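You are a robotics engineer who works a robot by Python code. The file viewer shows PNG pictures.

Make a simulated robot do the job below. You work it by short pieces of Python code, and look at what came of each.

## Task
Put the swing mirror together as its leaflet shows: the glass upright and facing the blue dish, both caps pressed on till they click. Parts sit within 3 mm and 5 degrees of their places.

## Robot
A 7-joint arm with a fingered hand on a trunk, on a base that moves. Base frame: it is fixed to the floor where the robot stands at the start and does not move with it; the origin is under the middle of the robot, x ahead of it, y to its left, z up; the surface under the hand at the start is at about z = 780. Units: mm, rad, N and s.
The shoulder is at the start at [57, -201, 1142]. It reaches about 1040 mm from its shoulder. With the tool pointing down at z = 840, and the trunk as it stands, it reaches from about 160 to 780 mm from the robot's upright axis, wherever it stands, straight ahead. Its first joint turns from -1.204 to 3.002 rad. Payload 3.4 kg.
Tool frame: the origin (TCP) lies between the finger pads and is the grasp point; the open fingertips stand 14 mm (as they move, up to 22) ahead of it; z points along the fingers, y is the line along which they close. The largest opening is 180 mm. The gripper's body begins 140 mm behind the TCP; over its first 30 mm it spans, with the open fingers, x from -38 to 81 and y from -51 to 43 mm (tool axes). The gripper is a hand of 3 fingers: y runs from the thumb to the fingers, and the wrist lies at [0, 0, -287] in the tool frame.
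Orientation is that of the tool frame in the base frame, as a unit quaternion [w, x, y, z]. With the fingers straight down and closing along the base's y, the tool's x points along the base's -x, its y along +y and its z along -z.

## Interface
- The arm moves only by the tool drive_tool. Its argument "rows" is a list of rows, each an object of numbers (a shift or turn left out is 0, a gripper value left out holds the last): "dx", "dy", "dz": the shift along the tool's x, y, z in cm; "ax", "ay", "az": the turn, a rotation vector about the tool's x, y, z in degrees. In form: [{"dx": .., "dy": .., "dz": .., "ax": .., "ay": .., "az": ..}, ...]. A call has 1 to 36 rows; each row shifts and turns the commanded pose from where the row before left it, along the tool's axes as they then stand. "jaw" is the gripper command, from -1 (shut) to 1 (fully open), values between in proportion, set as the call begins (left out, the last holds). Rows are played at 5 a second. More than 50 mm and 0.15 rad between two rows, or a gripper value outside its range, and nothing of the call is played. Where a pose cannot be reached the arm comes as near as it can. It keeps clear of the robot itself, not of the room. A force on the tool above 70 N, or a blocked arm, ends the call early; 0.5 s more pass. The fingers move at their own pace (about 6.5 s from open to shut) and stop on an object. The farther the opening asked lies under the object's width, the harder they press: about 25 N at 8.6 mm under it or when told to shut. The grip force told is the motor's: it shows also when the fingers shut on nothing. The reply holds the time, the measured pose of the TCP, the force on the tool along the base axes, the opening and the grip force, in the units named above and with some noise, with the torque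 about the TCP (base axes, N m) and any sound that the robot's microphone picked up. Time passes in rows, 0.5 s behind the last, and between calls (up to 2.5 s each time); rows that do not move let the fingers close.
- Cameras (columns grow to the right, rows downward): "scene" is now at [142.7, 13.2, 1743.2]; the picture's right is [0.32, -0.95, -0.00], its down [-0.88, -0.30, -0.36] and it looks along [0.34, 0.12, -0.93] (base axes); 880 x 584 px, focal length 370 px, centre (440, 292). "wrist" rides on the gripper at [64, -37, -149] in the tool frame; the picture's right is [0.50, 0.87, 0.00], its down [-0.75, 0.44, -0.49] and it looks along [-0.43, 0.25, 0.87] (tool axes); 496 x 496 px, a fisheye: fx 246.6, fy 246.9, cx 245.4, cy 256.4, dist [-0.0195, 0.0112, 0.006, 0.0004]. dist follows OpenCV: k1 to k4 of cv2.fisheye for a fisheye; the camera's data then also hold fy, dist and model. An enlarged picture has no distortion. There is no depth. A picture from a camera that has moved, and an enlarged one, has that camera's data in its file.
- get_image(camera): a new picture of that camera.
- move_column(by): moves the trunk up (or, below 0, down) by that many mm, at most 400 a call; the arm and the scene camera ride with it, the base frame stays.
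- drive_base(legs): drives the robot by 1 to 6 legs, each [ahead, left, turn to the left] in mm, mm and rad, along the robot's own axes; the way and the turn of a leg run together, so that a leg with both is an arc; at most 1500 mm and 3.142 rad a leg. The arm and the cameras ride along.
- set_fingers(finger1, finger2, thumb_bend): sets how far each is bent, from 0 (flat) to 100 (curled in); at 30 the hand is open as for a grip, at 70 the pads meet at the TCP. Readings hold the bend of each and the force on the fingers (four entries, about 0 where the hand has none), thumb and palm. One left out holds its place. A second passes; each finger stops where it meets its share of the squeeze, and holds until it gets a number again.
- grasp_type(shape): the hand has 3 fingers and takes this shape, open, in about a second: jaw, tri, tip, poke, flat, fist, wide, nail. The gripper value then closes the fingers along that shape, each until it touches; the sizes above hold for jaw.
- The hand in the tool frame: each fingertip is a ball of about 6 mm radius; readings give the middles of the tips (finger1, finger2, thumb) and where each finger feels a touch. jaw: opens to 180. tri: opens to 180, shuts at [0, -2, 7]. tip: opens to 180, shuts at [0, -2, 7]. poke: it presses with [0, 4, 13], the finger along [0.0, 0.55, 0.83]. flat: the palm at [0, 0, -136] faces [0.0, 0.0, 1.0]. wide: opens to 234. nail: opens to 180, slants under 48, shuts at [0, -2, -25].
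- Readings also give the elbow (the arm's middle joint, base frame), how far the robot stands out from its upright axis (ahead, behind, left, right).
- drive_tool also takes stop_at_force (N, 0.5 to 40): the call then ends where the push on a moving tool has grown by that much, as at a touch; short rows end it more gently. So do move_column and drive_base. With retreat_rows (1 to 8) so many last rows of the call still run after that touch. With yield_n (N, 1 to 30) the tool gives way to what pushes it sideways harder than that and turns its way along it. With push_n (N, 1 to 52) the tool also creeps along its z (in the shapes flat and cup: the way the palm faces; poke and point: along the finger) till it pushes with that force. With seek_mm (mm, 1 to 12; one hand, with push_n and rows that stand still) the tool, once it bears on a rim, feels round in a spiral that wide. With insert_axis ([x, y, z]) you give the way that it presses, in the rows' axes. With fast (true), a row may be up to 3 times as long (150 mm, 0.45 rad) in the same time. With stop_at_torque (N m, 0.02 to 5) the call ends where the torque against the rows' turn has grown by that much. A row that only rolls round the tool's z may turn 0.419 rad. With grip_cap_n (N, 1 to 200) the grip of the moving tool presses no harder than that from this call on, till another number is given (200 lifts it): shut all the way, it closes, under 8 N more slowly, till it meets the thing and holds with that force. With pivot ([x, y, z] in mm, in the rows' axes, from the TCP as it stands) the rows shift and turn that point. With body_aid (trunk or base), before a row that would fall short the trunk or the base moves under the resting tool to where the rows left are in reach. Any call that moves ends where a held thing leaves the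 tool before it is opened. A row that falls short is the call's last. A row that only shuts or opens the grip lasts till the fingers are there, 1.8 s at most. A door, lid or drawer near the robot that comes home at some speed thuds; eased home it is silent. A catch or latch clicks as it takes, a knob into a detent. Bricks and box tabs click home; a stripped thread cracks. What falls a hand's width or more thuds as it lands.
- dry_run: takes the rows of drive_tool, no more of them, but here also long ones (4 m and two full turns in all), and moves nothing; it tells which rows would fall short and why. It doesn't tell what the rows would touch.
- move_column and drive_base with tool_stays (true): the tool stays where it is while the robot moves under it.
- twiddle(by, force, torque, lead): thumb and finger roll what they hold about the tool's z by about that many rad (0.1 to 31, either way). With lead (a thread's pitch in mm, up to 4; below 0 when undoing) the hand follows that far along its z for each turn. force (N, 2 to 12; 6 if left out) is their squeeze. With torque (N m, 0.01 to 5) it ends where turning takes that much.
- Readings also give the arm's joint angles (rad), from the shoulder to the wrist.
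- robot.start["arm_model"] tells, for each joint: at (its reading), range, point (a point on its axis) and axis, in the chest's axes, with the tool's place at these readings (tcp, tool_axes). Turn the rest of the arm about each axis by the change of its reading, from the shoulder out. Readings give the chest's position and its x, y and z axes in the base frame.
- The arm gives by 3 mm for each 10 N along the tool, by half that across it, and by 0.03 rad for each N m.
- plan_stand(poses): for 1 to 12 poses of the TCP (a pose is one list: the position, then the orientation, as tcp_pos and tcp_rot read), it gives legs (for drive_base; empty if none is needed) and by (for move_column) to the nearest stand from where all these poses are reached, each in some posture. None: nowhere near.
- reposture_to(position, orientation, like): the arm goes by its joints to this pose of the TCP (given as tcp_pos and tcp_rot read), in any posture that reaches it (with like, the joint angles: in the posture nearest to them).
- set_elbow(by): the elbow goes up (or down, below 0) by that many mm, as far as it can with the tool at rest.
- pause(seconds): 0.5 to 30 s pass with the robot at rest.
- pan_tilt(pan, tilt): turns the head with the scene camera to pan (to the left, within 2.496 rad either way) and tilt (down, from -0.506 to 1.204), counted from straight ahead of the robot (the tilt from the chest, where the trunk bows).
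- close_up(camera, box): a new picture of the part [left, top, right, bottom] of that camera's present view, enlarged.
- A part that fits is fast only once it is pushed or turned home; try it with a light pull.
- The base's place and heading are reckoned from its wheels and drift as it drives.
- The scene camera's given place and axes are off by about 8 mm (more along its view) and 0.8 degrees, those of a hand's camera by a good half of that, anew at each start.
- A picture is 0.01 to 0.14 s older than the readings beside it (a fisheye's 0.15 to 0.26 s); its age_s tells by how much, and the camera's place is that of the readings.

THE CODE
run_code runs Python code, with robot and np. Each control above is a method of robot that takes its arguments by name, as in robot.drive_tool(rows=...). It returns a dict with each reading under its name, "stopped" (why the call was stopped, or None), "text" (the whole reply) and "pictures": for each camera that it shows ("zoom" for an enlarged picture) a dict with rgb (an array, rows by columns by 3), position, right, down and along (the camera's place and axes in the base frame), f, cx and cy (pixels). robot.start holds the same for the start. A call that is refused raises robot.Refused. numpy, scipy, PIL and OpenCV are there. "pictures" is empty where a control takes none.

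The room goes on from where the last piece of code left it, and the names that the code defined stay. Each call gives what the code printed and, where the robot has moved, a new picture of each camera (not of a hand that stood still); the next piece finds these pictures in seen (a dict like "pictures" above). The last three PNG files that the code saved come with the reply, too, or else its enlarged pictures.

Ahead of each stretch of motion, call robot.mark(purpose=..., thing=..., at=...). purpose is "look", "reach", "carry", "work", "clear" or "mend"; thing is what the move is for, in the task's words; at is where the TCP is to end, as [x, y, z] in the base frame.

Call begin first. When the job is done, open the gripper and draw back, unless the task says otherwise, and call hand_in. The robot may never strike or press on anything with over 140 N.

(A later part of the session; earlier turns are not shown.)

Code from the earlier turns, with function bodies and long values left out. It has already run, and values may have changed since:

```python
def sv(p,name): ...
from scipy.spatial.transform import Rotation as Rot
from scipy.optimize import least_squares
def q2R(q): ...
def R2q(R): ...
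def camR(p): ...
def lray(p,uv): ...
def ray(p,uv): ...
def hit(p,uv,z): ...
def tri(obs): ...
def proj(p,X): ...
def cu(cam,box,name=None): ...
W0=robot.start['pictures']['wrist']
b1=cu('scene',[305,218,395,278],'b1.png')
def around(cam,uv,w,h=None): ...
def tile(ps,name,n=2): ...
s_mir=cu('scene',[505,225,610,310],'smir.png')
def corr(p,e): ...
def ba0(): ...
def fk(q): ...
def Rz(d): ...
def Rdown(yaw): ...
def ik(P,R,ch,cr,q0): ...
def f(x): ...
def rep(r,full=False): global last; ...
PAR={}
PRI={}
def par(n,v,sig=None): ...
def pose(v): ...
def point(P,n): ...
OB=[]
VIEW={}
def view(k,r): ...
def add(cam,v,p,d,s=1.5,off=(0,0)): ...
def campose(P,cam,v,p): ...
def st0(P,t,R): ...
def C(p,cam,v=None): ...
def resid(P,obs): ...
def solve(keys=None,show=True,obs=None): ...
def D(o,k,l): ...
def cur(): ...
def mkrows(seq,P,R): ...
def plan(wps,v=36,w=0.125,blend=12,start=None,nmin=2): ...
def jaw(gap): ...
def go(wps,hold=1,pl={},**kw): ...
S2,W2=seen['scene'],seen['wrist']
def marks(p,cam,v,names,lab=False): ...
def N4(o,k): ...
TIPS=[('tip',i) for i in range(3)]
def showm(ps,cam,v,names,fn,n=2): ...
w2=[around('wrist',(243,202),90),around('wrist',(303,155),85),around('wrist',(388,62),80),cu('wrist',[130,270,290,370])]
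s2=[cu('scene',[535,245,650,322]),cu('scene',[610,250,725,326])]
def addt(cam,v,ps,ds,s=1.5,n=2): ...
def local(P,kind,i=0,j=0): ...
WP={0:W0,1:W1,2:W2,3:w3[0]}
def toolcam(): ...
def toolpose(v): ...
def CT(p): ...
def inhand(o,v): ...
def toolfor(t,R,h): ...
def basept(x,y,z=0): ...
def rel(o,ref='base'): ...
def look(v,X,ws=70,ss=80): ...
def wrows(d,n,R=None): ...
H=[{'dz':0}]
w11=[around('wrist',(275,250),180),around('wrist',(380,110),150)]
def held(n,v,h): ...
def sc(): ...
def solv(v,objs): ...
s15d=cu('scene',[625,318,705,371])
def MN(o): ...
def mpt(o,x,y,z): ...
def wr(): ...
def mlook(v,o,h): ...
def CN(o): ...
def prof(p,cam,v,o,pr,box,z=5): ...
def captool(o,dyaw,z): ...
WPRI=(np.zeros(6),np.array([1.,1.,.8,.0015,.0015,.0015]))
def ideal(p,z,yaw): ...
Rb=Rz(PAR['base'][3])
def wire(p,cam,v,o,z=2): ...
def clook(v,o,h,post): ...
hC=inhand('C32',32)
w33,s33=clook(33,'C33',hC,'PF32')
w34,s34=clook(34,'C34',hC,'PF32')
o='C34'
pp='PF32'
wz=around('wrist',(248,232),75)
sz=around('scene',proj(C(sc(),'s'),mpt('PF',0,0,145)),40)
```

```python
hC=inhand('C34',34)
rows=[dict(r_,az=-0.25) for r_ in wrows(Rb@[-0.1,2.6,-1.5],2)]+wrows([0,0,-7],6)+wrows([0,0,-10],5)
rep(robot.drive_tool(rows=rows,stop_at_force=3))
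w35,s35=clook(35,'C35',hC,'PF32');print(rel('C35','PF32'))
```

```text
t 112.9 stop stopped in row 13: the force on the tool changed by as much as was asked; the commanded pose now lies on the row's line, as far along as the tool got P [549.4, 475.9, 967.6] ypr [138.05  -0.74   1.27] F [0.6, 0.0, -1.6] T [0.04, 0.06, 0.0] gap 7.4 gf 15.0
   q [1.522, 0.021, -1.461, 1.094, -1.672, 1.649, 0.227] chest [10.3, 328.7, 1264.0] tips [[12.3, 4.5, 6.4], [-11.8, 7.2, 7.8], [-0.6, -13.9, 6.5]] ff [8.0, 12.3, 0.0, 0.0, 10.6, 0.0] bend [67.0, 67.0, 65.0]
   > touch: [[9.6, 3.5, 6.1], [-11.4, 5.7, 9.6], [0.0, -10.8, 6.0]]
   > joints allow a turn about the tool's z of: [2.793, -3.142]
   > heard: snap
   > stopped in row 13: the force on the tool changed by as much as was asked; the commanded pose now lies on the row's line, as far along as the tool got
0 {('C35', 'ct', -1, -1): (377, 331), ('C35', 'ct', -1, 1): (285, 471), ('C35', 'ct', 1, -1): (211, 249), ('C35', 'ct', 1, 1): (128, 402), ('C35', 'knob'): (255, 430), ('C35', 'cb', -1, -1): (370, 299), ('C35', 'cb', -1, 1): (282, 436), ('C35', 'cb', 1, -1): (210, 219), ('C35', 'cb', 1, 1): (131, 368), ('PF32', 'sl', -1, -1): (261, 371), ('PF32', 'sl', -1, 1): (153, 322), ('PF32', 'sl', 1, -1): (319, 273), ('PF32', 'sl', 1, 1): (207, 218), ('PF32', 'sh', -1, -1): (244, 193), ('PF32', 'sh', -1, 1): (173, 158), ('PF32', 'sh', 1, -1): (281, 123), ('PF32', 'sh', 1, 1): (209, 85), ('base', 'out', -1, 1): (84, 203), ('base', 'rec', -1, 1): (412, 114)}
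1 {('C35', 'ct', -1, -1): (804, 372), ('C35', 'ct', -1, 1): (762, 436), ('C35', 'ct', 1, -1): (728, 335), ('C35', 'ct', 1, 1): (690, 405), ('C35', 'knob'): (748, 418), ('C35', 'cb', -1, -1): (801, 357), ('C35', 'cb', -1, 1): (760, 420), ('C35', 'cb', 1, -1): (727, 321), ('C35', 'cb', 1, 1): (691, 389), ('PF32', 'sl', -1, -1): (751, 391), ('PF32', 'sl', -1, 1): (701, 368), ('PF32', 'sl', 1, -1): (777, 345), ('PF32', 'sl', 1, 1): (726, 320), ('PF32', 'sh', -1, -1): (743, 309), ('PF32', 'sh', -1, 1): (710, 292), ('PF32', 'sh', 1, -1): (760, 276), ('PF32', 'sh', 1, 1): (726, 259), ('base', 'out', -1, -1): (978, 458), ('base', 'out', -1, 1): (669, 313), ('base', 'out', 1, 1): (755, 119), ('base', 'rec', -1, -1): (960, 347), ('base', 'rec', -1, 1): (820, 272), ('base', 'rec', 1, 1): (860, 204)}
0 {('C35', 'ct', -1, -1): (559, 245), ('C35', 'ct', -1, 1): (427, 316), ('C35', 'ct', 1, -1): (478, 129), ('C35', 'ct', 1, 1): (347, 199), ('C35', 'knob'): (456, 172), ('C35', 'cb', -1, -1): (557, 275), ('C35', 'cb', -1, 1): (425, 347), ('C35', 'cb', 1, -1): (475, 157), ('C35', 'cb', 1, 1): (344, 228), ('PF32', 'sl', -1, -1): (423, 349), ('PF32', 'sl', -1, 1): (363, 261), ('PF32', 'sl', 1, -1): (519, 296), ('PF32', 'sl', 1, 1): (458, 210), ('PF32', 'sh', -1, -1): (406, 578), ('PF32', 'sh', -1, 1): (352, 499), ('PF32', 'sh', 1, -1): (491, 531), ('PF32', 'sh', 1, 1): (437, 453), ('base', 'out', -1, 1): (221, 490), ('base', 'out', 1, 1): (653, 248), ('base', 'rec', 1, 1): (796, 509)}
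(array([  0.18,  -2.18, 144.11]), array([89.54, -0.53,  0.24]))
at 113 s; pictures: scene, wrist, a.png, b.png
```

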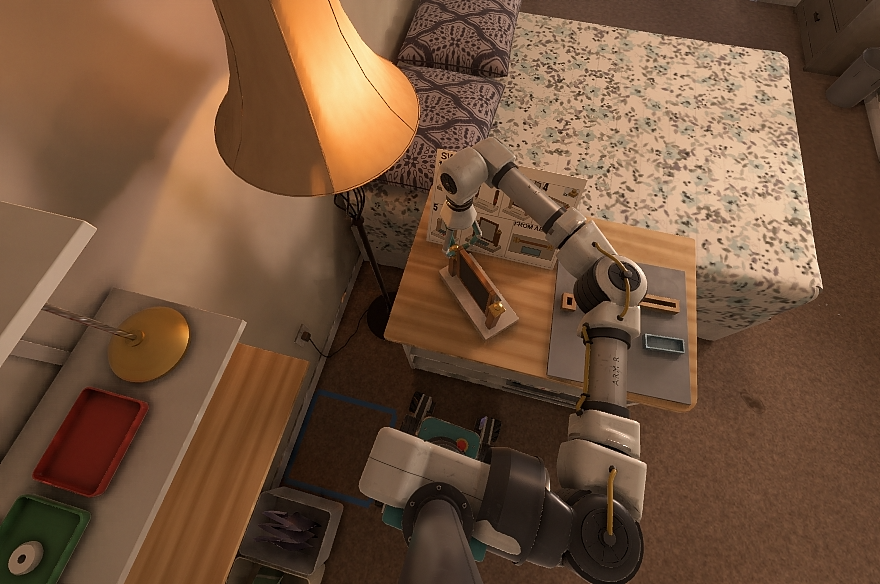

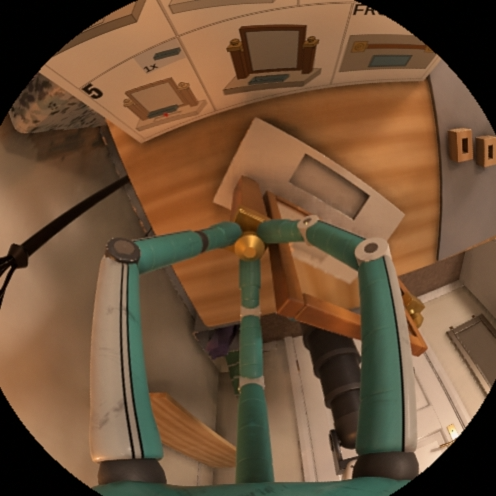

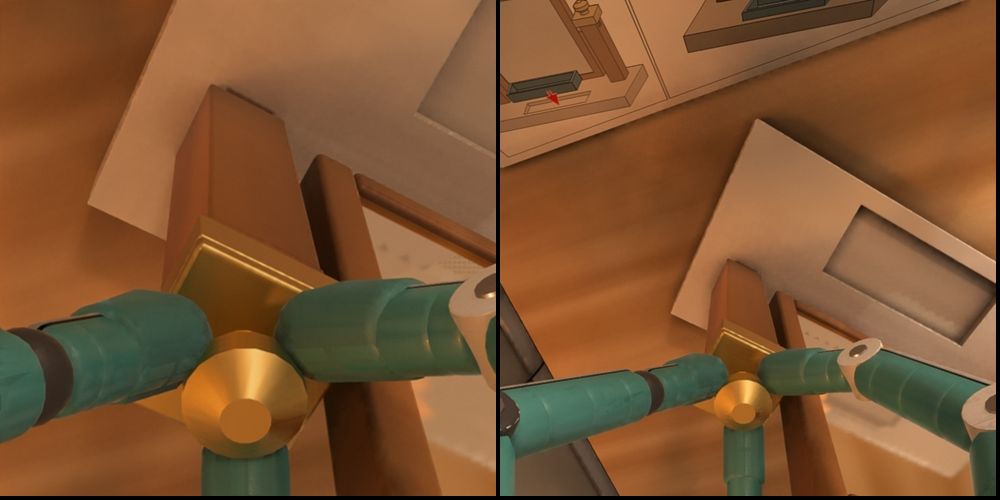

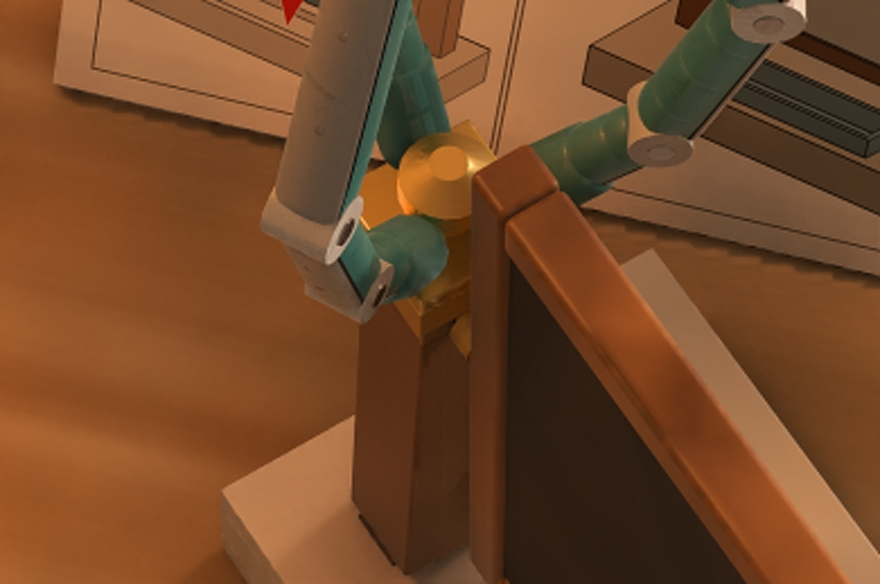

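```python
robot.mark(purpose='work',thing='second cap',at=(cur()[0]+[0,0,-2]).tolist())
rep(robot.drive_tool(rows=wrows([0,0,-6.5],4),stop_at_force=12))
def depth(p,cam,v,n,uv):
    X=point(PAR,n);q=C(p,cam,v);s=least_squares(lambda d:proj(q,X-[0,0,d[0]])-uv,[5.]);return s.x,s.fun
print('recess',depth(w2[3],'w',2,('base','rec',-1,1),(190,257)),depth(b1,'s',0,('base','rec',1,1),(591,283)),depth(b1,'s',0,('base','rec',-1,1),(461,350)))
print('dish h',depth(s15d,'s',15,('dish2','rim',-1,1),(195,343)),depth(w11[1],'w',11,('dish2','rim',1,1),(203,282)))
for v,a,b in [(2,(C(s2[0],'s',2),(698,213)),(C(W2,'w',2),(403,241))),(0,(C(s_mir,'s',0),(697,428)),(C(W0,'w',0),(75,240))),(0,(C(s_mir,'s',0),(235,500)),(C(W0,'w',0),(425,243)))]:
    X,e=tri([a,b]);Pt,Rt=VIEW[v][:2];print('knuckle',v,Rt.T@(X-Pt),e)
view(36,last);s36=around('scene',(663,344),80);showm([s36],'s',36,N4('dish2','rim'),'b.png',1)
sv(around('scene',proj(C(sc(),'s'),mpt('PF',0,0,100)),75),'c.png')
```

```text
t 114.0 stop None P [549.3, 476.0, 967.3] ypr [138.26  -0.89   1.2 ] F [-0.5, -0.1, 9.2] T [0.01, 0.09, -0.01] gap 7.4 gf 20.5
   q [1.52, 0.021, -1.461, 1.093, -1.674, 1.646, 0.225] chest [9.9, 328.3, 1263.2] tips [[12.3, 4.5, 6.4], [-13.3, 6.8, 5.8], [-0.6, -13.9, 6.5]] ff [10.8, 15.4, 0.0, 0.0, 14.2, 0.0] bend [68.0, 67.0, 65.0]
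   > touch: [[10.3, 2.6, 7.8], [-10.2, 5.5, 10.0], [1.1, -12.2, 6.2]]
   > joints allow a turn about the tool's z of: [2.793, -3.142]
recess (array([11.44]), array([-2.06, -0.64])) (array([8.81]), array([ 1.44, -0.56])) (array([8.05]), array([-1.81,  0.86]))
dish h (array([18.34]), array([-1.49, -3.19])) (array([20.08]), array([-1.16, -2.3 ]))
knuckle 2 [ 62.28  34.6  -67.43] [2.1787683708113033, 2.178768370811286]
knuckle 0 [  6.19 -78.58 -78.07] [0.38395259778825114, 0.3839525977883381]
knuckle 0 [ 69.77  36.86 -77.91] [1.0797386405759752, 1.0797386405760474]
0 {('dish2', 'rim', -1, -1): (682, 392), ('dish2', 'rim', -1, 1): (251, 329), ('dish2', 'rim', 1, -1): (667, 238), ('dish2', 'rim', 1, 1): (243, 176)}
at 114 s; pictures: scene, wrist, b.png, c.png
```

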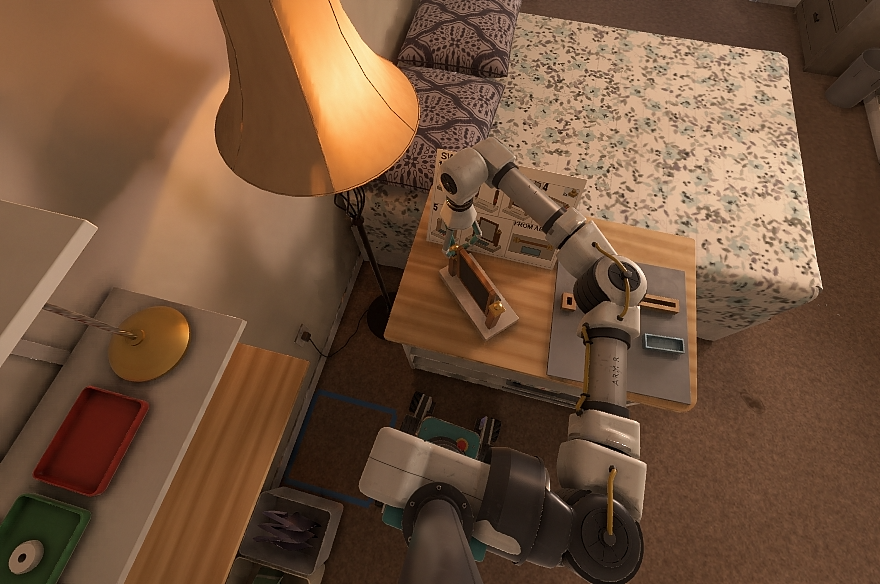

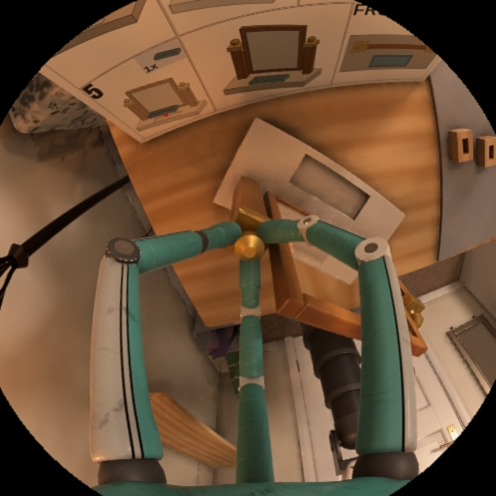

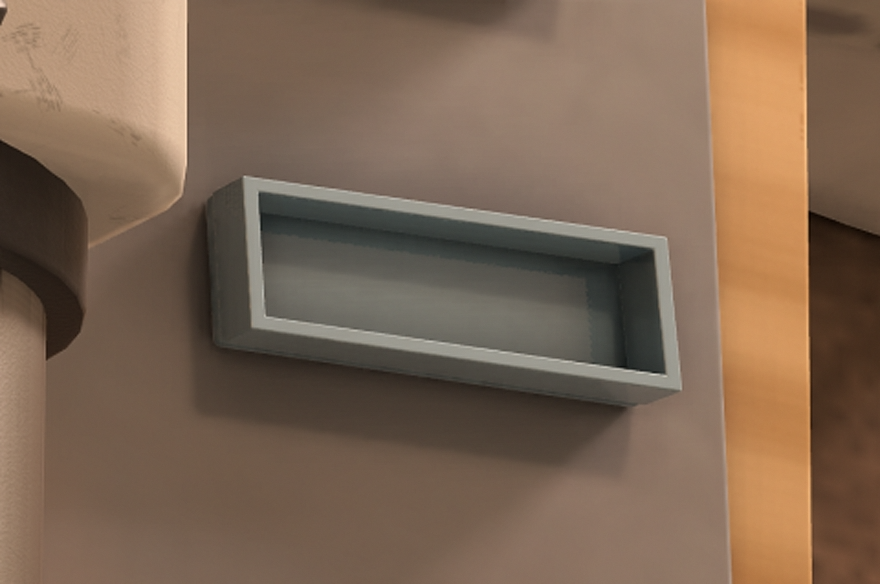

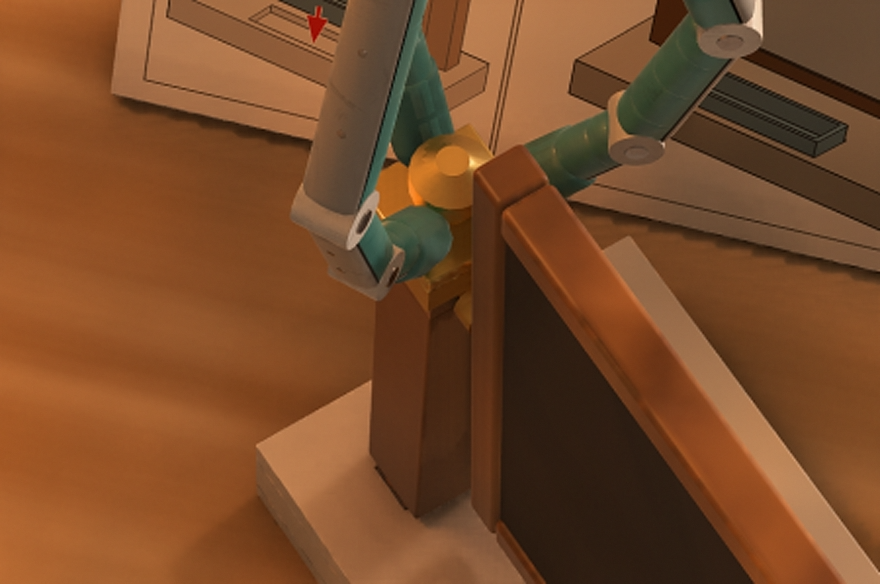

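```python
robot.mark(purpose='clear',thing='second cap',at=basept(0,108,232).tolist())
rep(robot.drive_tool(rows=wrows([0,0,4.5],2),jaw=jaw(40)))
rep(robot.set_fingers(finger1=35,finger2=35,thumb_bend=61))
Rx3=Rot.from_euler('x',-3,degrees=True).as_matrix()
def dishtool(o,up):
    t,R=pose(PAR[o]);Rt=R@Rdown(90)@Rx3
    return t+R@np.array([-12,0,-6.0+up])-Rt@np.array([0,35.5,7]),Rt
g=dishtool('dish2',0);print('thumb',g[0]+g[1]@[0,-4,5.3],'finger',g[0]+g[1]@[61,35.5,7])
if last['finger_gap']>30:
    robot.mark(purpose='reach',thing='blue dish',at=g[0].tolist())
    P,R=cur()
    go([(P+[0,0,35],R),(basept(0,106,240),R),(basept(120,50,240),130),dishtool('dish2',95),dishtool('dish2',35)],hold=2,pl=dict(blend=9,v=40))
    view(37,last);WP[37]=wr();w37=[around('wrist',proj(C(WP[37],'w'),mpt('dish2',0,0,0)),170)];showm(w37,'w',37,N4('dish2','rim')+TIPS,'a.png',1)
    par('CF',np.r_[mpt('PF32',0,0,143),PAR['PF32'][3:]])
    s37=[around('scene',proj(C(sc(),'s'),basept(0,j*95,100)),80) for j in(1,-1)];showm(s37,'s',37,N4('MS','mt')+CN('CF')+CN('CN')+N4('base','out'),'b.png',1)
```

```text
t 114.9 stop None P [549.6, 475.9, 967.1] ypr [138.16  -0.72   1.01] F [0.5, 1.2, 2.7] T [-0.01, 0.0, 0.02] gap 33.2 gf 0.1
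   q [1.522, 0.023, -1.463, 1.096, -1.674, 1.648, 0.229] chest [11.3, 329.0, 1264.0] tips [[15.8, 7.9, 5.8], [-15.9, 8.7, 5.9], [-0.4, -22.3, 6.7]] ff [2.0, 2.0, 0.0, 0.0, 0.0, 0.0] bend [65.0, 65.0, 62.0]
   > touch: [[14.2, 7.9, 12.8], [-15.9, 10.3, 12.8], -]
   > joints allow a turn about the tool's z of: [2.793, -3.142]
t 116.4 stop None P [548.5, 476.2, 966.6] ypr [138.16  -0.72   1.01] F [0.0, 0.6, -0.9] T [0.03, 0.03, 0.01] gap 86.2 gf 0.1
   q [1.52, 0.023, -1.463, 1.1, -1.676, 1.646, 0.23] chest [11.7, 329.1, 1264.0] tips [[73.6, 42.0, 6.5], [-74.1, 42.7, 7.6], [0.3, -26.6, 8.1]] ff [0.0, 0.1, 0.0, 0.0, 0.1, 0.1] bend [35.0, 35.0, 62.0]
   > mean force: [0.16, -0.08, -0.11]
thumb [ 561.59 -165.96  803.01] finger [ 533.61 -233.06  803.38]
25 rows
t 121.5 stop None P [557.2, -166.0, 842.6] ypr [100.23  -0.03   3.01] F [-0.2, 0.3, 0.4] T [0.0, 0.04, -0.01] gap 86.3 gf 0.1
   q [1.267, 1.1, -1.405, 1.126, -1.667, 1.438, -0.152] chest [10.2, 322.6, 1262.7] tips [[74.4, 43.0, 6.9], [-74.1, 42.7, 7.6], [-0.1, -26.5, 8.0]] ff [0.0, 0.1, 0.0, 0.0, 0.0, 0.1] bend [35.0, 35.0, 62.0]
   > mean force: [-0.13, -0.15, -0.44]
   > joints allow a turn about the tool's z of: [3.142, -2.793]
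0 {('dish2', 'rim', -1, -1): (396, 139), ('dish2', 'rim', -1, 1): (202, 403), ('dish2', 'rim', 1, -1): (277, 65), ('dish2', 'rim', 1, 1): (98, 359), ('tip', 0): (486, 103), ('tip', 1): (176, 496), ('tip', 2): (86, 222)}
0 {('MS', 'mt', -1, -1): (502, 136), ('MS', 'mt', 1, -1): (457, 161), ('CF', 'ct', -1, -1): (417, 274), ('CF', 'ct', -1, 1): (350, 179), ('CF', 'ct', 1, -1): (522, 216), ('CF', 'ct', 1, 1): (455, 123), ('CF', 'knob'): (439, 156), ('base', 'out', -1, 1): (258, 422), ('base', 'out', 1, 1): (608, 224)}
1 {('MS', 'mt', -1, 1): (470, 663), ('MS', 'mt', 1, 1): (424, 691), ('CN', 'ct', -1, -1): (459, 916), ('CN', 'ct', -1, 1): (380, 810), ('CN', 'ct', 1, -1): (567, 848), ('CN', 'ct', 1, 1): (488, 743), ('CN', 'knob'): (485, 797), ('base', 'out', 1, -1): (723, 946)}
at 121 s; pictures: scene, wrist, a.png, b.png
```

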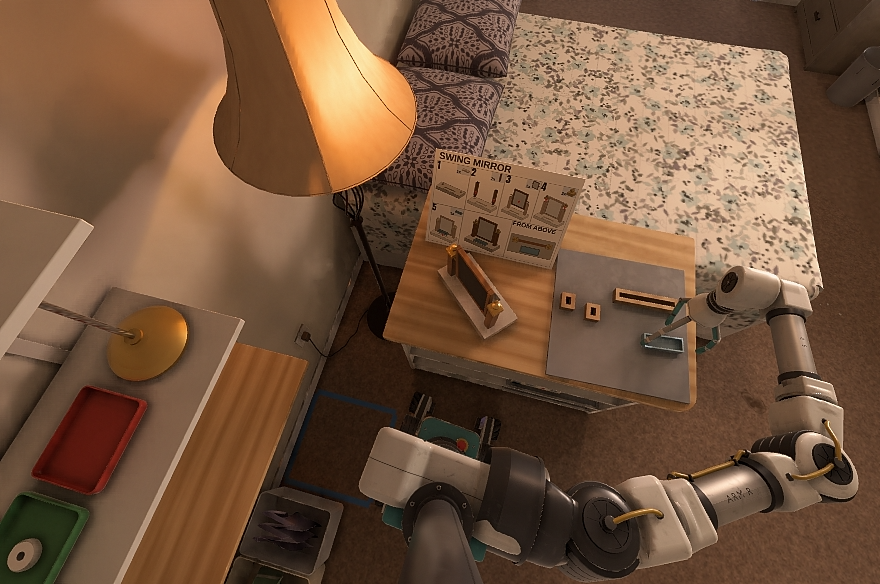

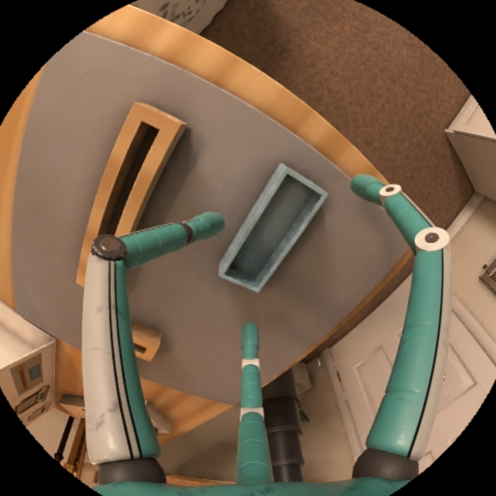

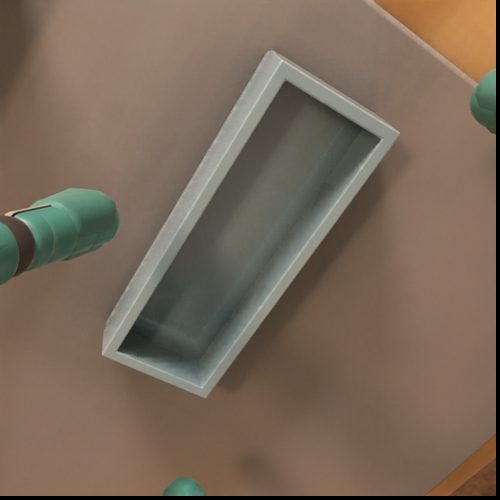

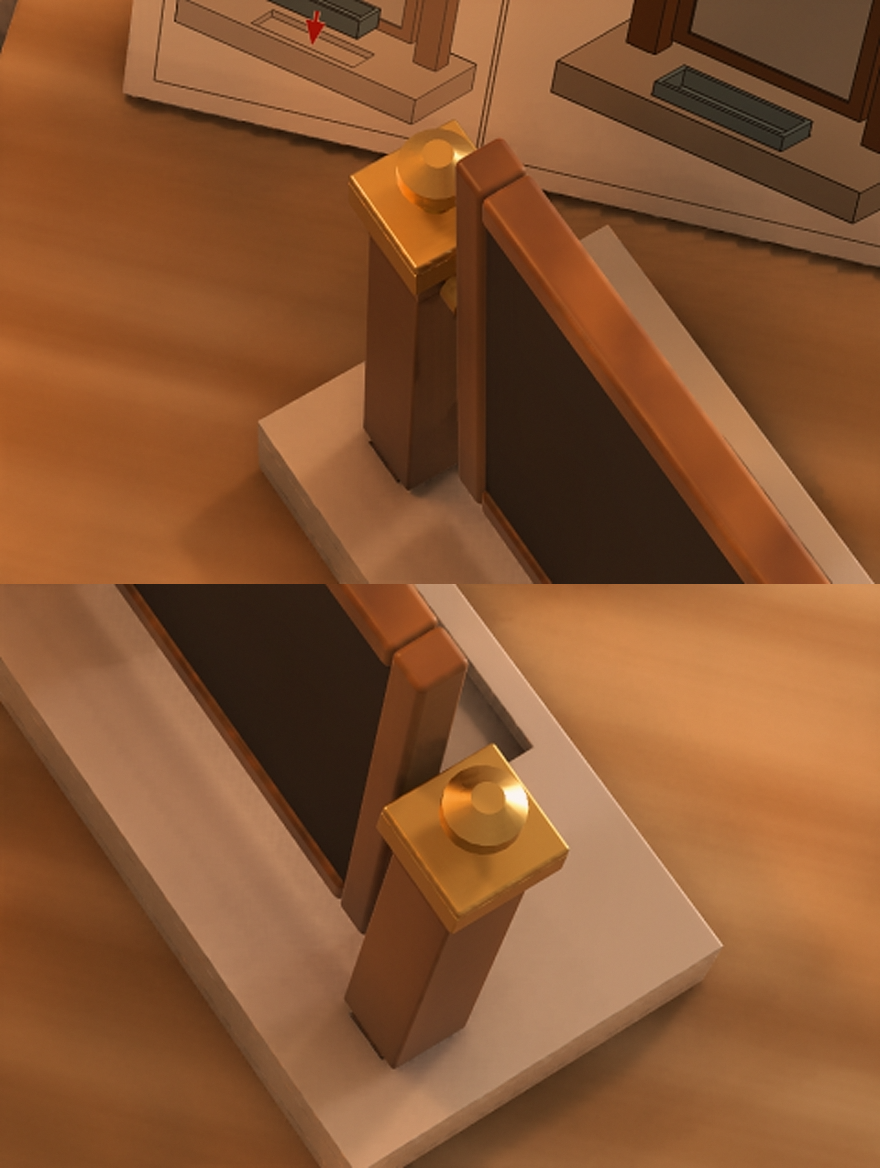

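```python
add('w',37,w37[0],D('dish2','rim',{(-1,-1):(400,132),(-1,1):(206,398),(1,-1):(282,58),(1,1):(102,354)}),1);PRI['w37']=(np.zeros(6),np.array([1.5,1.5,1.5,.0015,.0015,.0015]))
solv(37,[]);print(inhand('dish2',37),PAR['w37'])
rep(robot.drive_tool(rows=plan([dishtool('dish2',0)],start=toolpose(37),v=10)+H,stop_at_force=3))
view(38,last);WP[38]=wr();w38=[around('wrist',proj(C(WP[38],'w'),mpt('dish2',0,0,0)),200)];showm(w38,'w',38,N4('dish2','rim')+TIPS,'a.png',1)
```

```text
cost 1.6 n 8 bad []
(array([ 0.88, 20.9 , 35.43]), array([[-0.  , -1.  ,  0.  ],
       [-1.  ,  0.  ,  0.05],
       [-0.05, -0.  , -1.  ]])) [-1.24  1.76  0.26 -0.   -0.    0.  ]
t 123.6 stop None P [558.5, -165.5, 809.0] ypr [100.23  -0.03   3.01] F [0.1, -0.3, 1.0] T [-0.02, 0.02, -0.02] gap 86.3 gf 0.1
   q [1.236, 1.07, -1.447, 1.075, -1.649, 1.367, -0.169] chest [9.9, 321.5, 1264.0] tips [[74.4, 43.0, 6.9], [-74.1, 42.7, 7.6], [-0.1, -26.5, 8.0]] ff [0.0, 0.0, 0.1, 0.1, 0.1, 0.0] bend [35.0, 35.0, 62.0]
   > joints allow a turn about the tool's z of: [3.142, -2.793]
0 {('dish2', 'rim', -1, -1): (385, 133), ('dish2', 'rim', -1, 1): (194, 370), ('dish2', 'rim', 1, -1): (273, 65), ('dish2', 'rim', 1, 1): (98, 333), ('tip', 0): (415, 71), ('tip', 1): (162, 389), ('tip', 2): (89, 168)}
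at 124 s; pictures: scene, wrist, a.png
```

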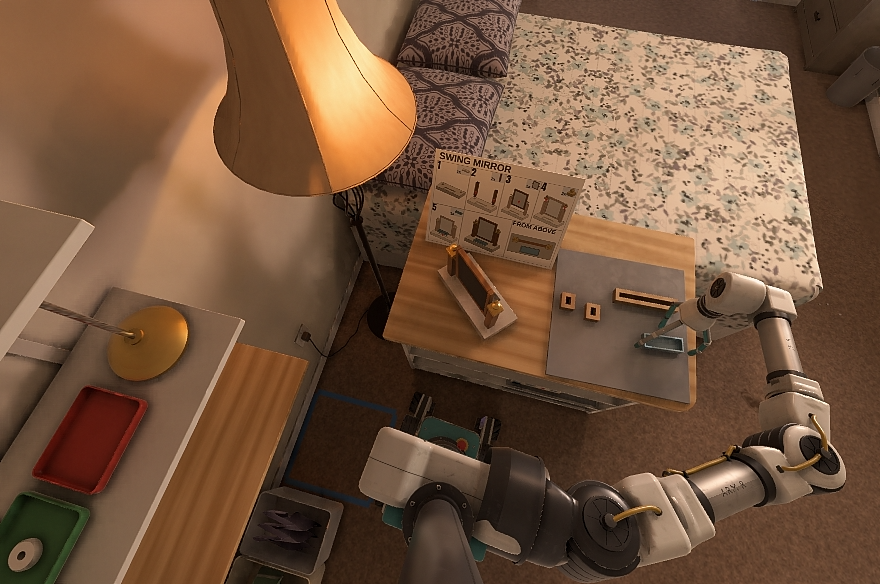

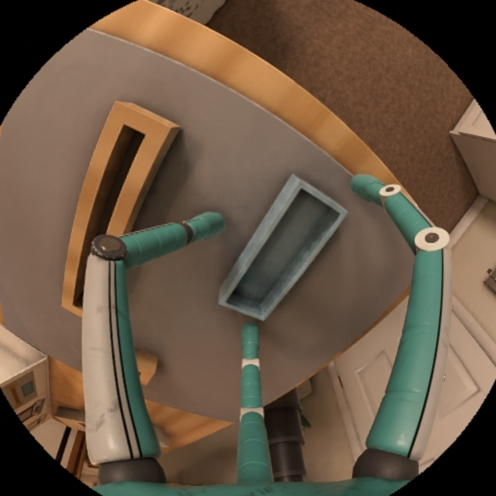

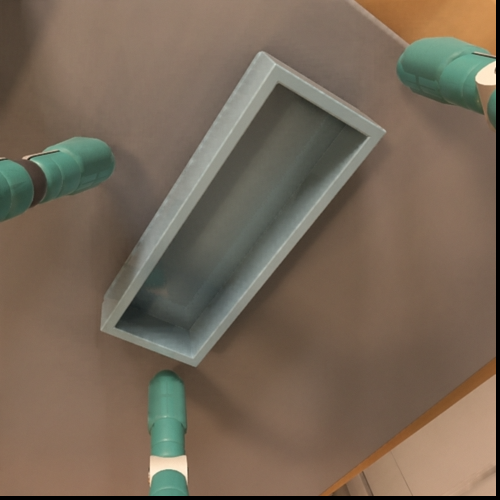

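```python
add('w',38,w38[0],D('dish2','rim',{(-1,-1):(386,130),(-1,1):(196,367),(1,-1):(275,63),(1,1):(100,330)}),1);PRI['w38']=PRI['w37']
solv(38,[]);print(inhand('dish2',38))
rep(robot.set_fingers(finger1=43.6,finger2=43.6,thumb_bend=68))
view(39,last);WP[39]=wr();w39=[around('wrist',proj(C(WP[39],'w'),mpt('dish2',0,0,0)),200)];showm(w39,'w',39,N4('dish2','rim')+TIPS,'a.png',1)
```

```text
cost 1.2 n 8 bad []
(array([ 0.02, 25.07,  0.22]), array([[-0.  , -1.  ,  0.  ],
       [-1.  ,  0.  ,  0.05],
       [-0.05, -0.  , -1.  ]]))
t 125.0 stop None P [558.4, -165.5, 808.9] ypr [100.23   0.22   2.95] F [-0.1, -0.4, 0.1] T [-0.05, 0.02, 0.04] gap 59.2 gf 4.6
   q [1.234, 1.07, -1.447, 1.079, -1.649, 1.365, -0.168] chest [9.9, 321.5, 1264.0] tips [[59.8, 33.0, 8.4], [-58.8, 33.9, 7.3], [-0.1, -11.3, 6.3]] ff [4.6, 4.5, 0.1, 0.1, 0.1, 0.0] bend [43.0, 43.0, 67.0]
   > mean force: [0.05, -0.12, 0.13]
   > touch: [[55.0, 33.0, 7.4], [-55.0, 33.6, 7.2], -]
0 {('dish2', 'rim', -1, -1): (385, 133), ('dish2', 'rim', -1, 1): (194, 370), ('dish2', 'rim', 1, -1): (273, 64), ('dish2', 'rim', 1, 1): (97, 333), ('tip', 0): (354, 96), ('tip', 1): (162, 357), ('tip', 2): (131, 191)}
at 125 s; pictures: scene, wrist, a.png
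```

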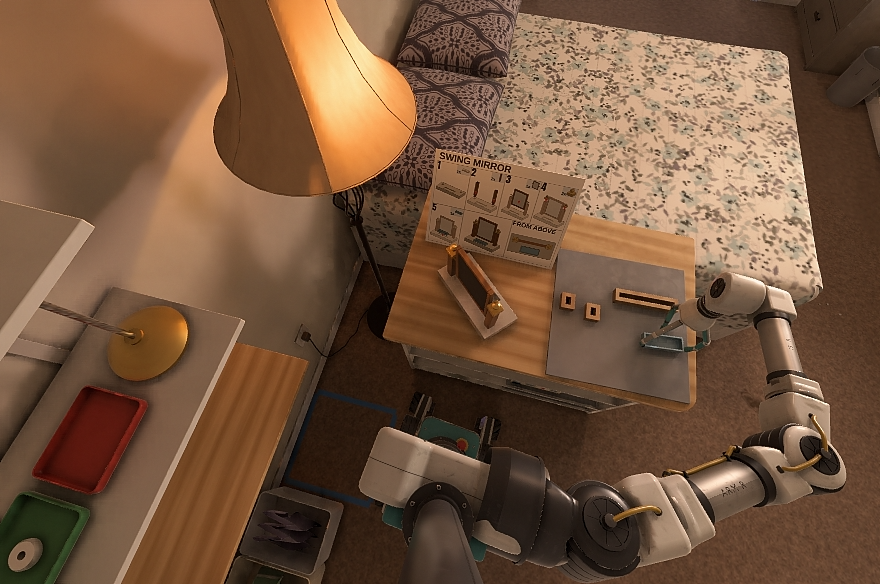

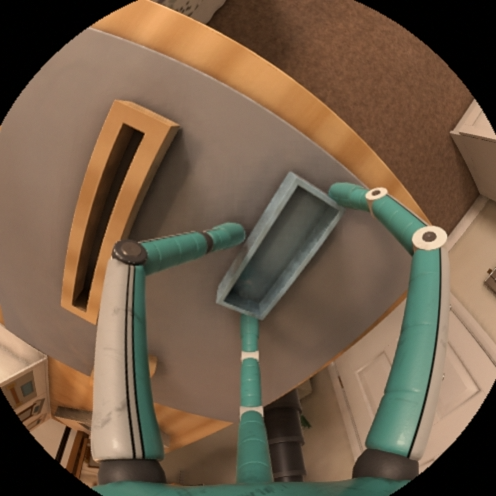

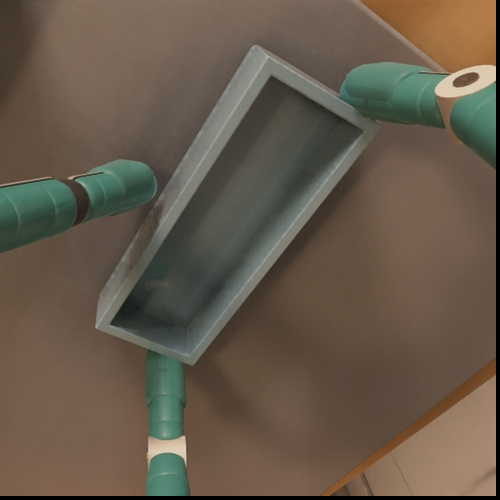

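```python
rep(robot.set_fingers(finger1=44.3,finger2=44.3,thumb_bend=71.6))
ff=last['finger forces'];Xr=(PAR['bsh'][6]+PAR['bsh'][7])/2
if min(ff[0],ff[1])>3 and ff[4]>1:
    hD=inhand('dish2',38);hD=(hD[0]+[0,-2.3,0],hD[1]);P,R=cur()
    robot.mark(purpose='carry',thing='blue dish',at=toolfor(basept(Xr,0,13),Rb,hD)[0].tolist())
    go([(P+[0,0,58],R),toolfor(basept(150,-20,66),Rb,hD),toolfor(basept(Xr+22,0,48),Rb,hD),toolfor(basept(Xr+5,0,35),Rb,hD)],hold=2,pl=dict(blend=10,v=34))
    def dlook(v,o,h):
        view(v,last);WP[v]=wr();held(o,v,h);nm=N4(o,'rim')+N4('base','rec')+N4('base','out')
        w=[around('wrist',(275,235),250),around('wrist',(300,185),100)];showm(w,'w',v,nm,'a.png')
        s_=around('scene',proj(C(sc(),'s'),basept(50,-30,60)),100);showm([s_],'s',v,nm,'b.png',1);return w,s_
    w40,s40=dlook(40,'D40',hD)
```

```text
t 125.9 stop None P [558.5, -165.2, 809.1] ypr [100.23  -0.01   2.85] F [1.1, -0.4, 0.1] T [0.02, -0.06, 0.01] gap 55.3 gf 8.6
   q [1.234, 1.07, -1.445, 1.077, -1.648, 1.365, -0.169] chest [9.8, 321.6, 1264.0] tips [[59.6, 33.2, 6.7], [-57.2, 33.0, 7.2], [-1.1, -4.0, 7.8]] ff [7.2, 7.7, 0.1, 0.0, 2.4, 0.1] bend [43.0, 43.0, 70.0]
   > mean force: [0.06, 0.24, 0.11]
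   > touch: [[55.0, 32.9, 7.1], [-55.0, 33.3, 7.4], [-0.1, 1.3, 7.9]]
22 rows
t 130.5 stop None P [546.3, 347.7, 846.1] ypr [51.24  0.25  2.92] F [-0.3, 0.2, -0.9] T [-0.02, -0.02, 0.0] gap 54.5 gf 8.4
   q [1.311, 0.346, -1.466, 1.326, -1.785, 1.513, 1.648] chest [10.6, 326.1, 1262.4] tips [[58.6, 32.1, 6.9], [-58.2, 33.2, 7.0], [0.0, -5.3, 6.5]] ff [7.4, 7.4, 0.0, 0.0, 1.2, 0.0] bend [43.0, 43.0, 72.0]
   > mean force: [-0.38, 0.26, -0.57]
   > touch: [[55.0, 32.0, 7.0], [-55.3, 32.2, 7.1], [-0.1, 0.3, 5.9]]
   > joints allow a turn about the tool's z of: [1.396, -4.538]
0 {('D40', 'rim', -1, -1): (339, 226), ('D40', 'rim', -1, 1): (201, 398), ('D40', 'rim', 1, -1): (257, 176), ('D40', 'rim', 1, 1): (131, 371), ('base', 'rec', -1, -1): (317, 212), ('base', 'rec', -1, 1): (201, 364), ('base', 'rec', 1, -1): (246, 168), ('base', 'rec', 1, 1): (139, 338), ('base', 'out', -1, 1): (224, 461), ('base', 'out', 1, 1): (76, 411)}
1 {('D40', 'rim', -1, -1): (928, 381), ('D40', 'rim', 1, -1): (707, 245), ('base', 'rec', -1, -1): (869, 343), ('base', 'rec', 1, -1): (677, 223)}
0 {('D40', 'rim', -1, -1): (447, 405), ('D40', 'rim', -1, 1): (261, 150), ('D40', 'rim', 1, -1): (549, 342), ('D40', 'rim', 1, 1): (362, 92), ('base', 'rec', -1, -1): (413, 447), ('base', 'rec', -1, 1): (232, 194), ('base', 'rec', 1, -1): (518, 384), ('base', 'rec', 1, 1): (335, 135), ('base', 'out', 1, -1): (669, 544)}
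at 130 s; pictures: scene, wrist, a.png, b.png
```

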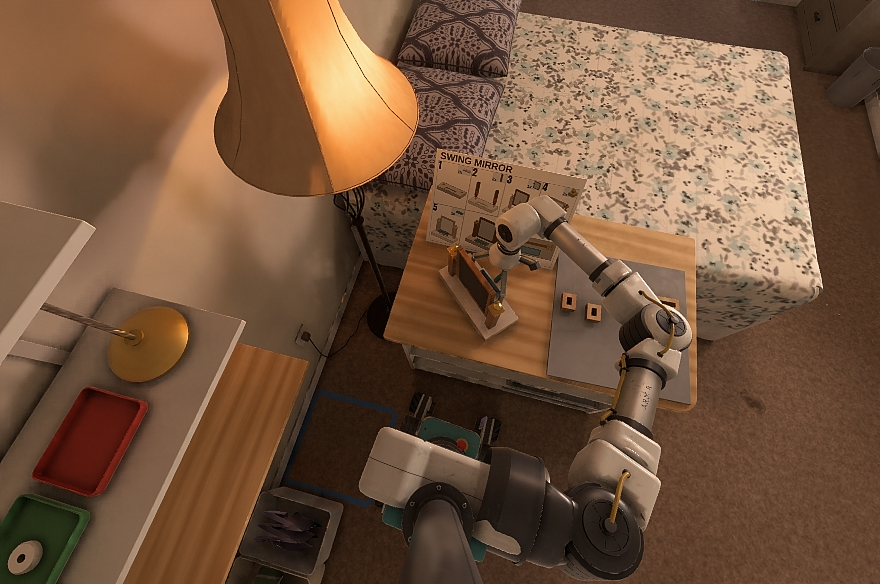

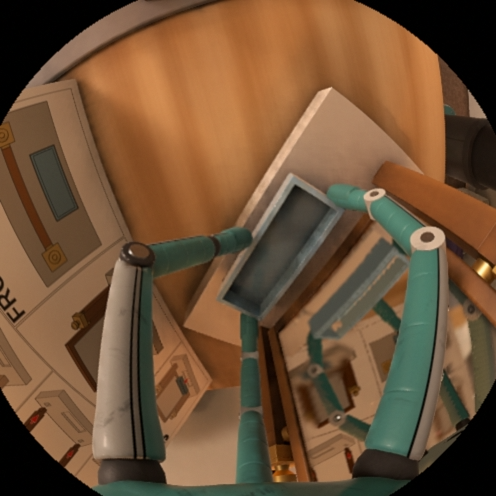

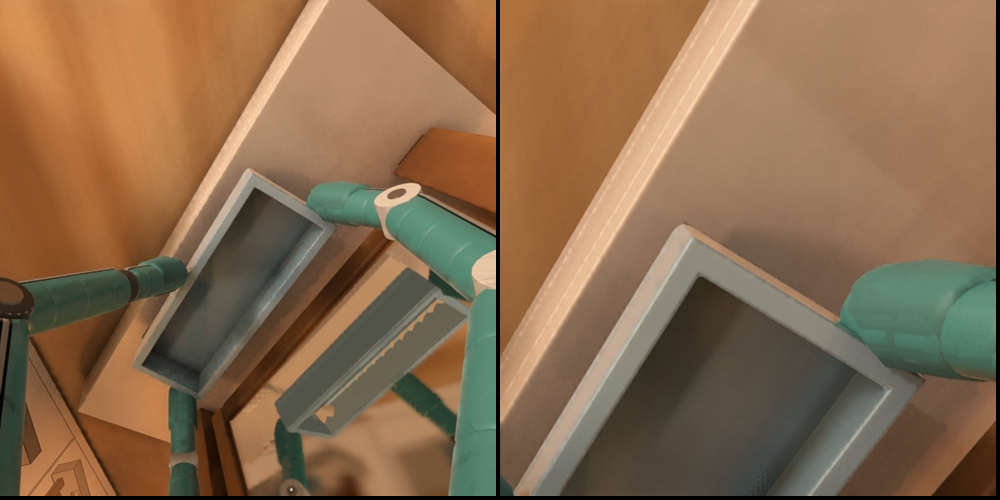

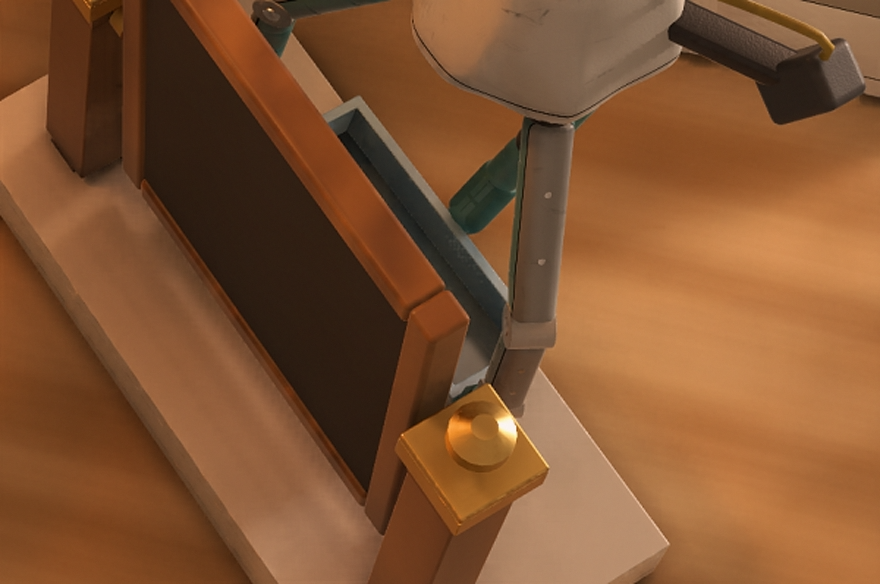

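```python
w40b=[around('wrist',(355,130),120),around('wrist',(225,312),95)]
showm(w40b,'w',40,N4('D40','rim')+N4('base','out')+N4('PN27','sh'),'a.png')
```

```text
0 {('D40', 'rim', 1, -1): (15, 466), ('base', 'out', -1, -1): (403, 419), ('base', 'out', 1, -1): (131, 178), ('PN27', 'sh', -1, -1): (310, 431), ('PN27', 'sh', -1, 1): (255, 494), ('PN27', 'sh', 1, -1): (262, 394), ('PN27', 'sh', 1, 1): (207, 462)}
1 {('D40', 'rim', -1, 1): (933, 269), ('D40', 'rim', 1, 1): (714, 184), ('base', 'out', 1, 1): (541, 310)}
at 130 s; pictures: a.png
```

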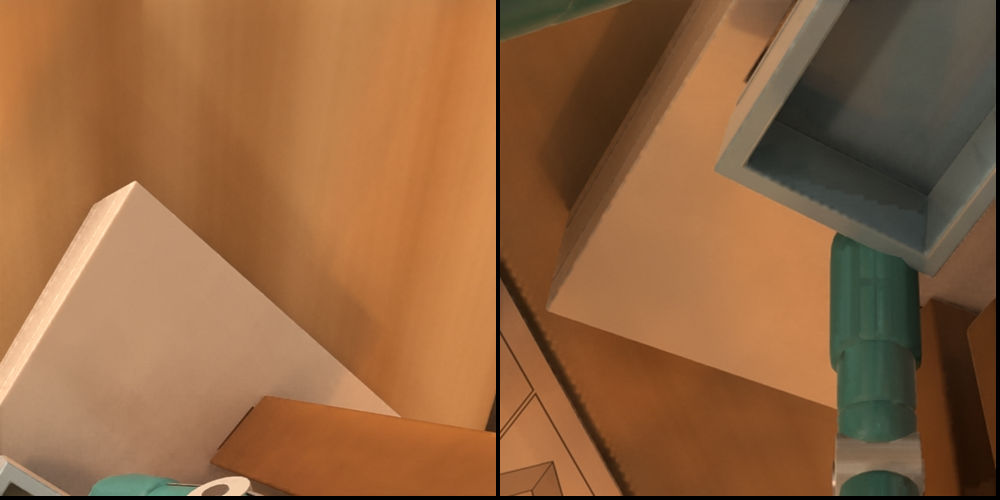

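```python
o='D40'
addt('w',40,w40b,[{**D('base','out',{(1,-1):(135,181)}),**D('PN27','sh',{(1,-1):(265,395),(1,1):(210,463)})},{**D('base','out',{(1,1):(547,310)}),**D(o,'rim',{(1,1):(714,170),(-1,1):(933,277)}),**D('base','rec',{(1,1):(744,81)})}]);PRI['w40']=WPRI
addt('w',40,w40,[{},D(o,'rim',{(-1,-1):(924,381),(1,-1):(693,240)})])
add('s',40,s40,{**D(o,'rim',{(1,1):(360,96)}),**D('base','out',{(1,-1):(668,544)})})
solv(40,[o]);print(rel(o),inhand(o,40),Xr,PAR['w40'])
```

```text
cost 1.9 n 22 bad []
D40 [530.44 360.69 844.72 -38.55   6.2    5.56] +- [0.27 0.31 0.63 0.23 0.6  0.68]
(array([59.55, -2.05, 33.83]), array([0.73, 8.31, 0.4 ])) (array([-0.42, 22.28,  1.94]), array([[-0.01, -1.  ,  0.01],
       [-1.  ,  0.01, -0.09],
       [ 0.09, -0.01, -1.  ]])) 52.12379109247487 [-0.98 -0.35 -0.33 -0.   -0.   -0.  ]
at 130 s; pictures: none, as the robot has not moved
```

```python
hD=inhand('D40',40);Rd=Rb@Rot.from_euler('y',5,degrees=True).as_matrix()
a=toolfor(basept(Xr+1.1,0,29),Rd,hD)
rows=plan([a],start=toolpose(40),v=6,w=.03,nmin=3)+wrows([0,0,-3],3,a[1])+wrows([0,0,-17],8,a[1])
rep(robot.drive_tool(rows=rows,stop_at_force=3))
w41,s41=dlook(41,'D41',hD);print(rel('D41'))
w41b=[around('wrist',(355,130),120),around('wrist',(220,315),105)]
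showm(w41b,'w',41,N4('D41','rim')+N4('base','out')+N4('PN27','sh')+N4('base','rec'),'c.png')
```

```text
t 133.7 stop stopped in row 14: the force on the tool changed by as much as was asked; the commanded pose now lies on the row's line, as far along as the tool got P [543.1, 352.6, 829.8] ypr [50.47  0.73  0.34] F [0.1, 0.3, -0.2] T [0.07, 0.0, -0.03] gap 54.6 gf 7.9
   q [1.304, 0.319, -1.494, 1.333, -1.836, 1.503, 1.703] chest [10.4, 326.2, 1262.3] tips [[59.2, 32.3, 7.2], [-59.4, 32.6, 5.8], [0.0, -5.3, 6.5]] ff [7.3, 8.1, 0.1, 0.0, 0.9, 0.0] bend [43.0, 43.0, 71.0]
   > touch: [[55.5, 31.5, 7.0], [-54.0, 33.4, 7.5], [0.0, 0.3, 5.8]]
   > joints allow a turn about the tool's z of: [1.571, -4.712]
   > stopped in row 14: the force on the tool changed by as much as was asked; the commanded pose now lies on the row's line, as far along as the tool got
0 {('D41', 'rim', -1, -1): (337, 226), ('D41', 'rim', -1, 1): (201, 401), ('D41', 'rim', 1, -1): (252, 174), ('D41', 'rim', 1, 1): (132, 367), ('base', 'rec', -1, -1): (324, 212), ('base', 'rec', -1, 1): (199, 378), ('base', 'rec', 1, -1): (245, 164), ('base', 'rec', 1, 1): (132, 349), ('base', 'out', -1, 1): (226, 484), ('base', 'out', 1, 1): (67, 427)}
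1 {('D41', 'rim', -1, -1): (924, 381), ('D41', 'rim', 1, -1): (693, 239), ('base', 'rec', -1, -1): (888, 344), ('base', 'rec', 1, -1): (673, 212)}
0 {('D41', 'rim', -1, -1): (421, 423), ('D41', 'rim', -1, 1): (240, 172), ('D41', 'rim', 1, -1): (520, 367), ('D41', 'rim', 1, 1): (338, 119), ('base', 'rec', -1, -1): (413, 447), ('base', 'rec', -1, 1): (232, 194), ('base', 'rec', 1, -1): (518, 384), ('base', 'rec', 1, 1): (335, 134), ('base', 'out', 1, -1): (670, 544)}
(array([52.05,  0.13, 17.28]), array([ 0.08,  5.53, -0.09]))
0 {('D41', 'rim', 1, -1): (7, 463), ('base', 'out', -1, -1): (456, 405), ('base', 'out', 1, -1): (139, 136), ('PN27', 'sh', -1, -1): (348, 420), ('PN27', 'sh', -1, 1): (286, 492), ('PN27', 'sh', 1, -1): (292, 378), ('PN27', 'sh', 1, 1): (231, 455)}
1 {('D41', 'rim', -1, 1): (938, 254), ('D41', 'rim', 1, 1): (745, 160), ('base', 'out', 1, 1): (564, 328), ('base', 'rec', -1, 1): (934, 192), ('base', 'rec', 1, 1): (745, 111)}
at 134 s; pictures: scene, wrist, a.png, b.png, c.png
```

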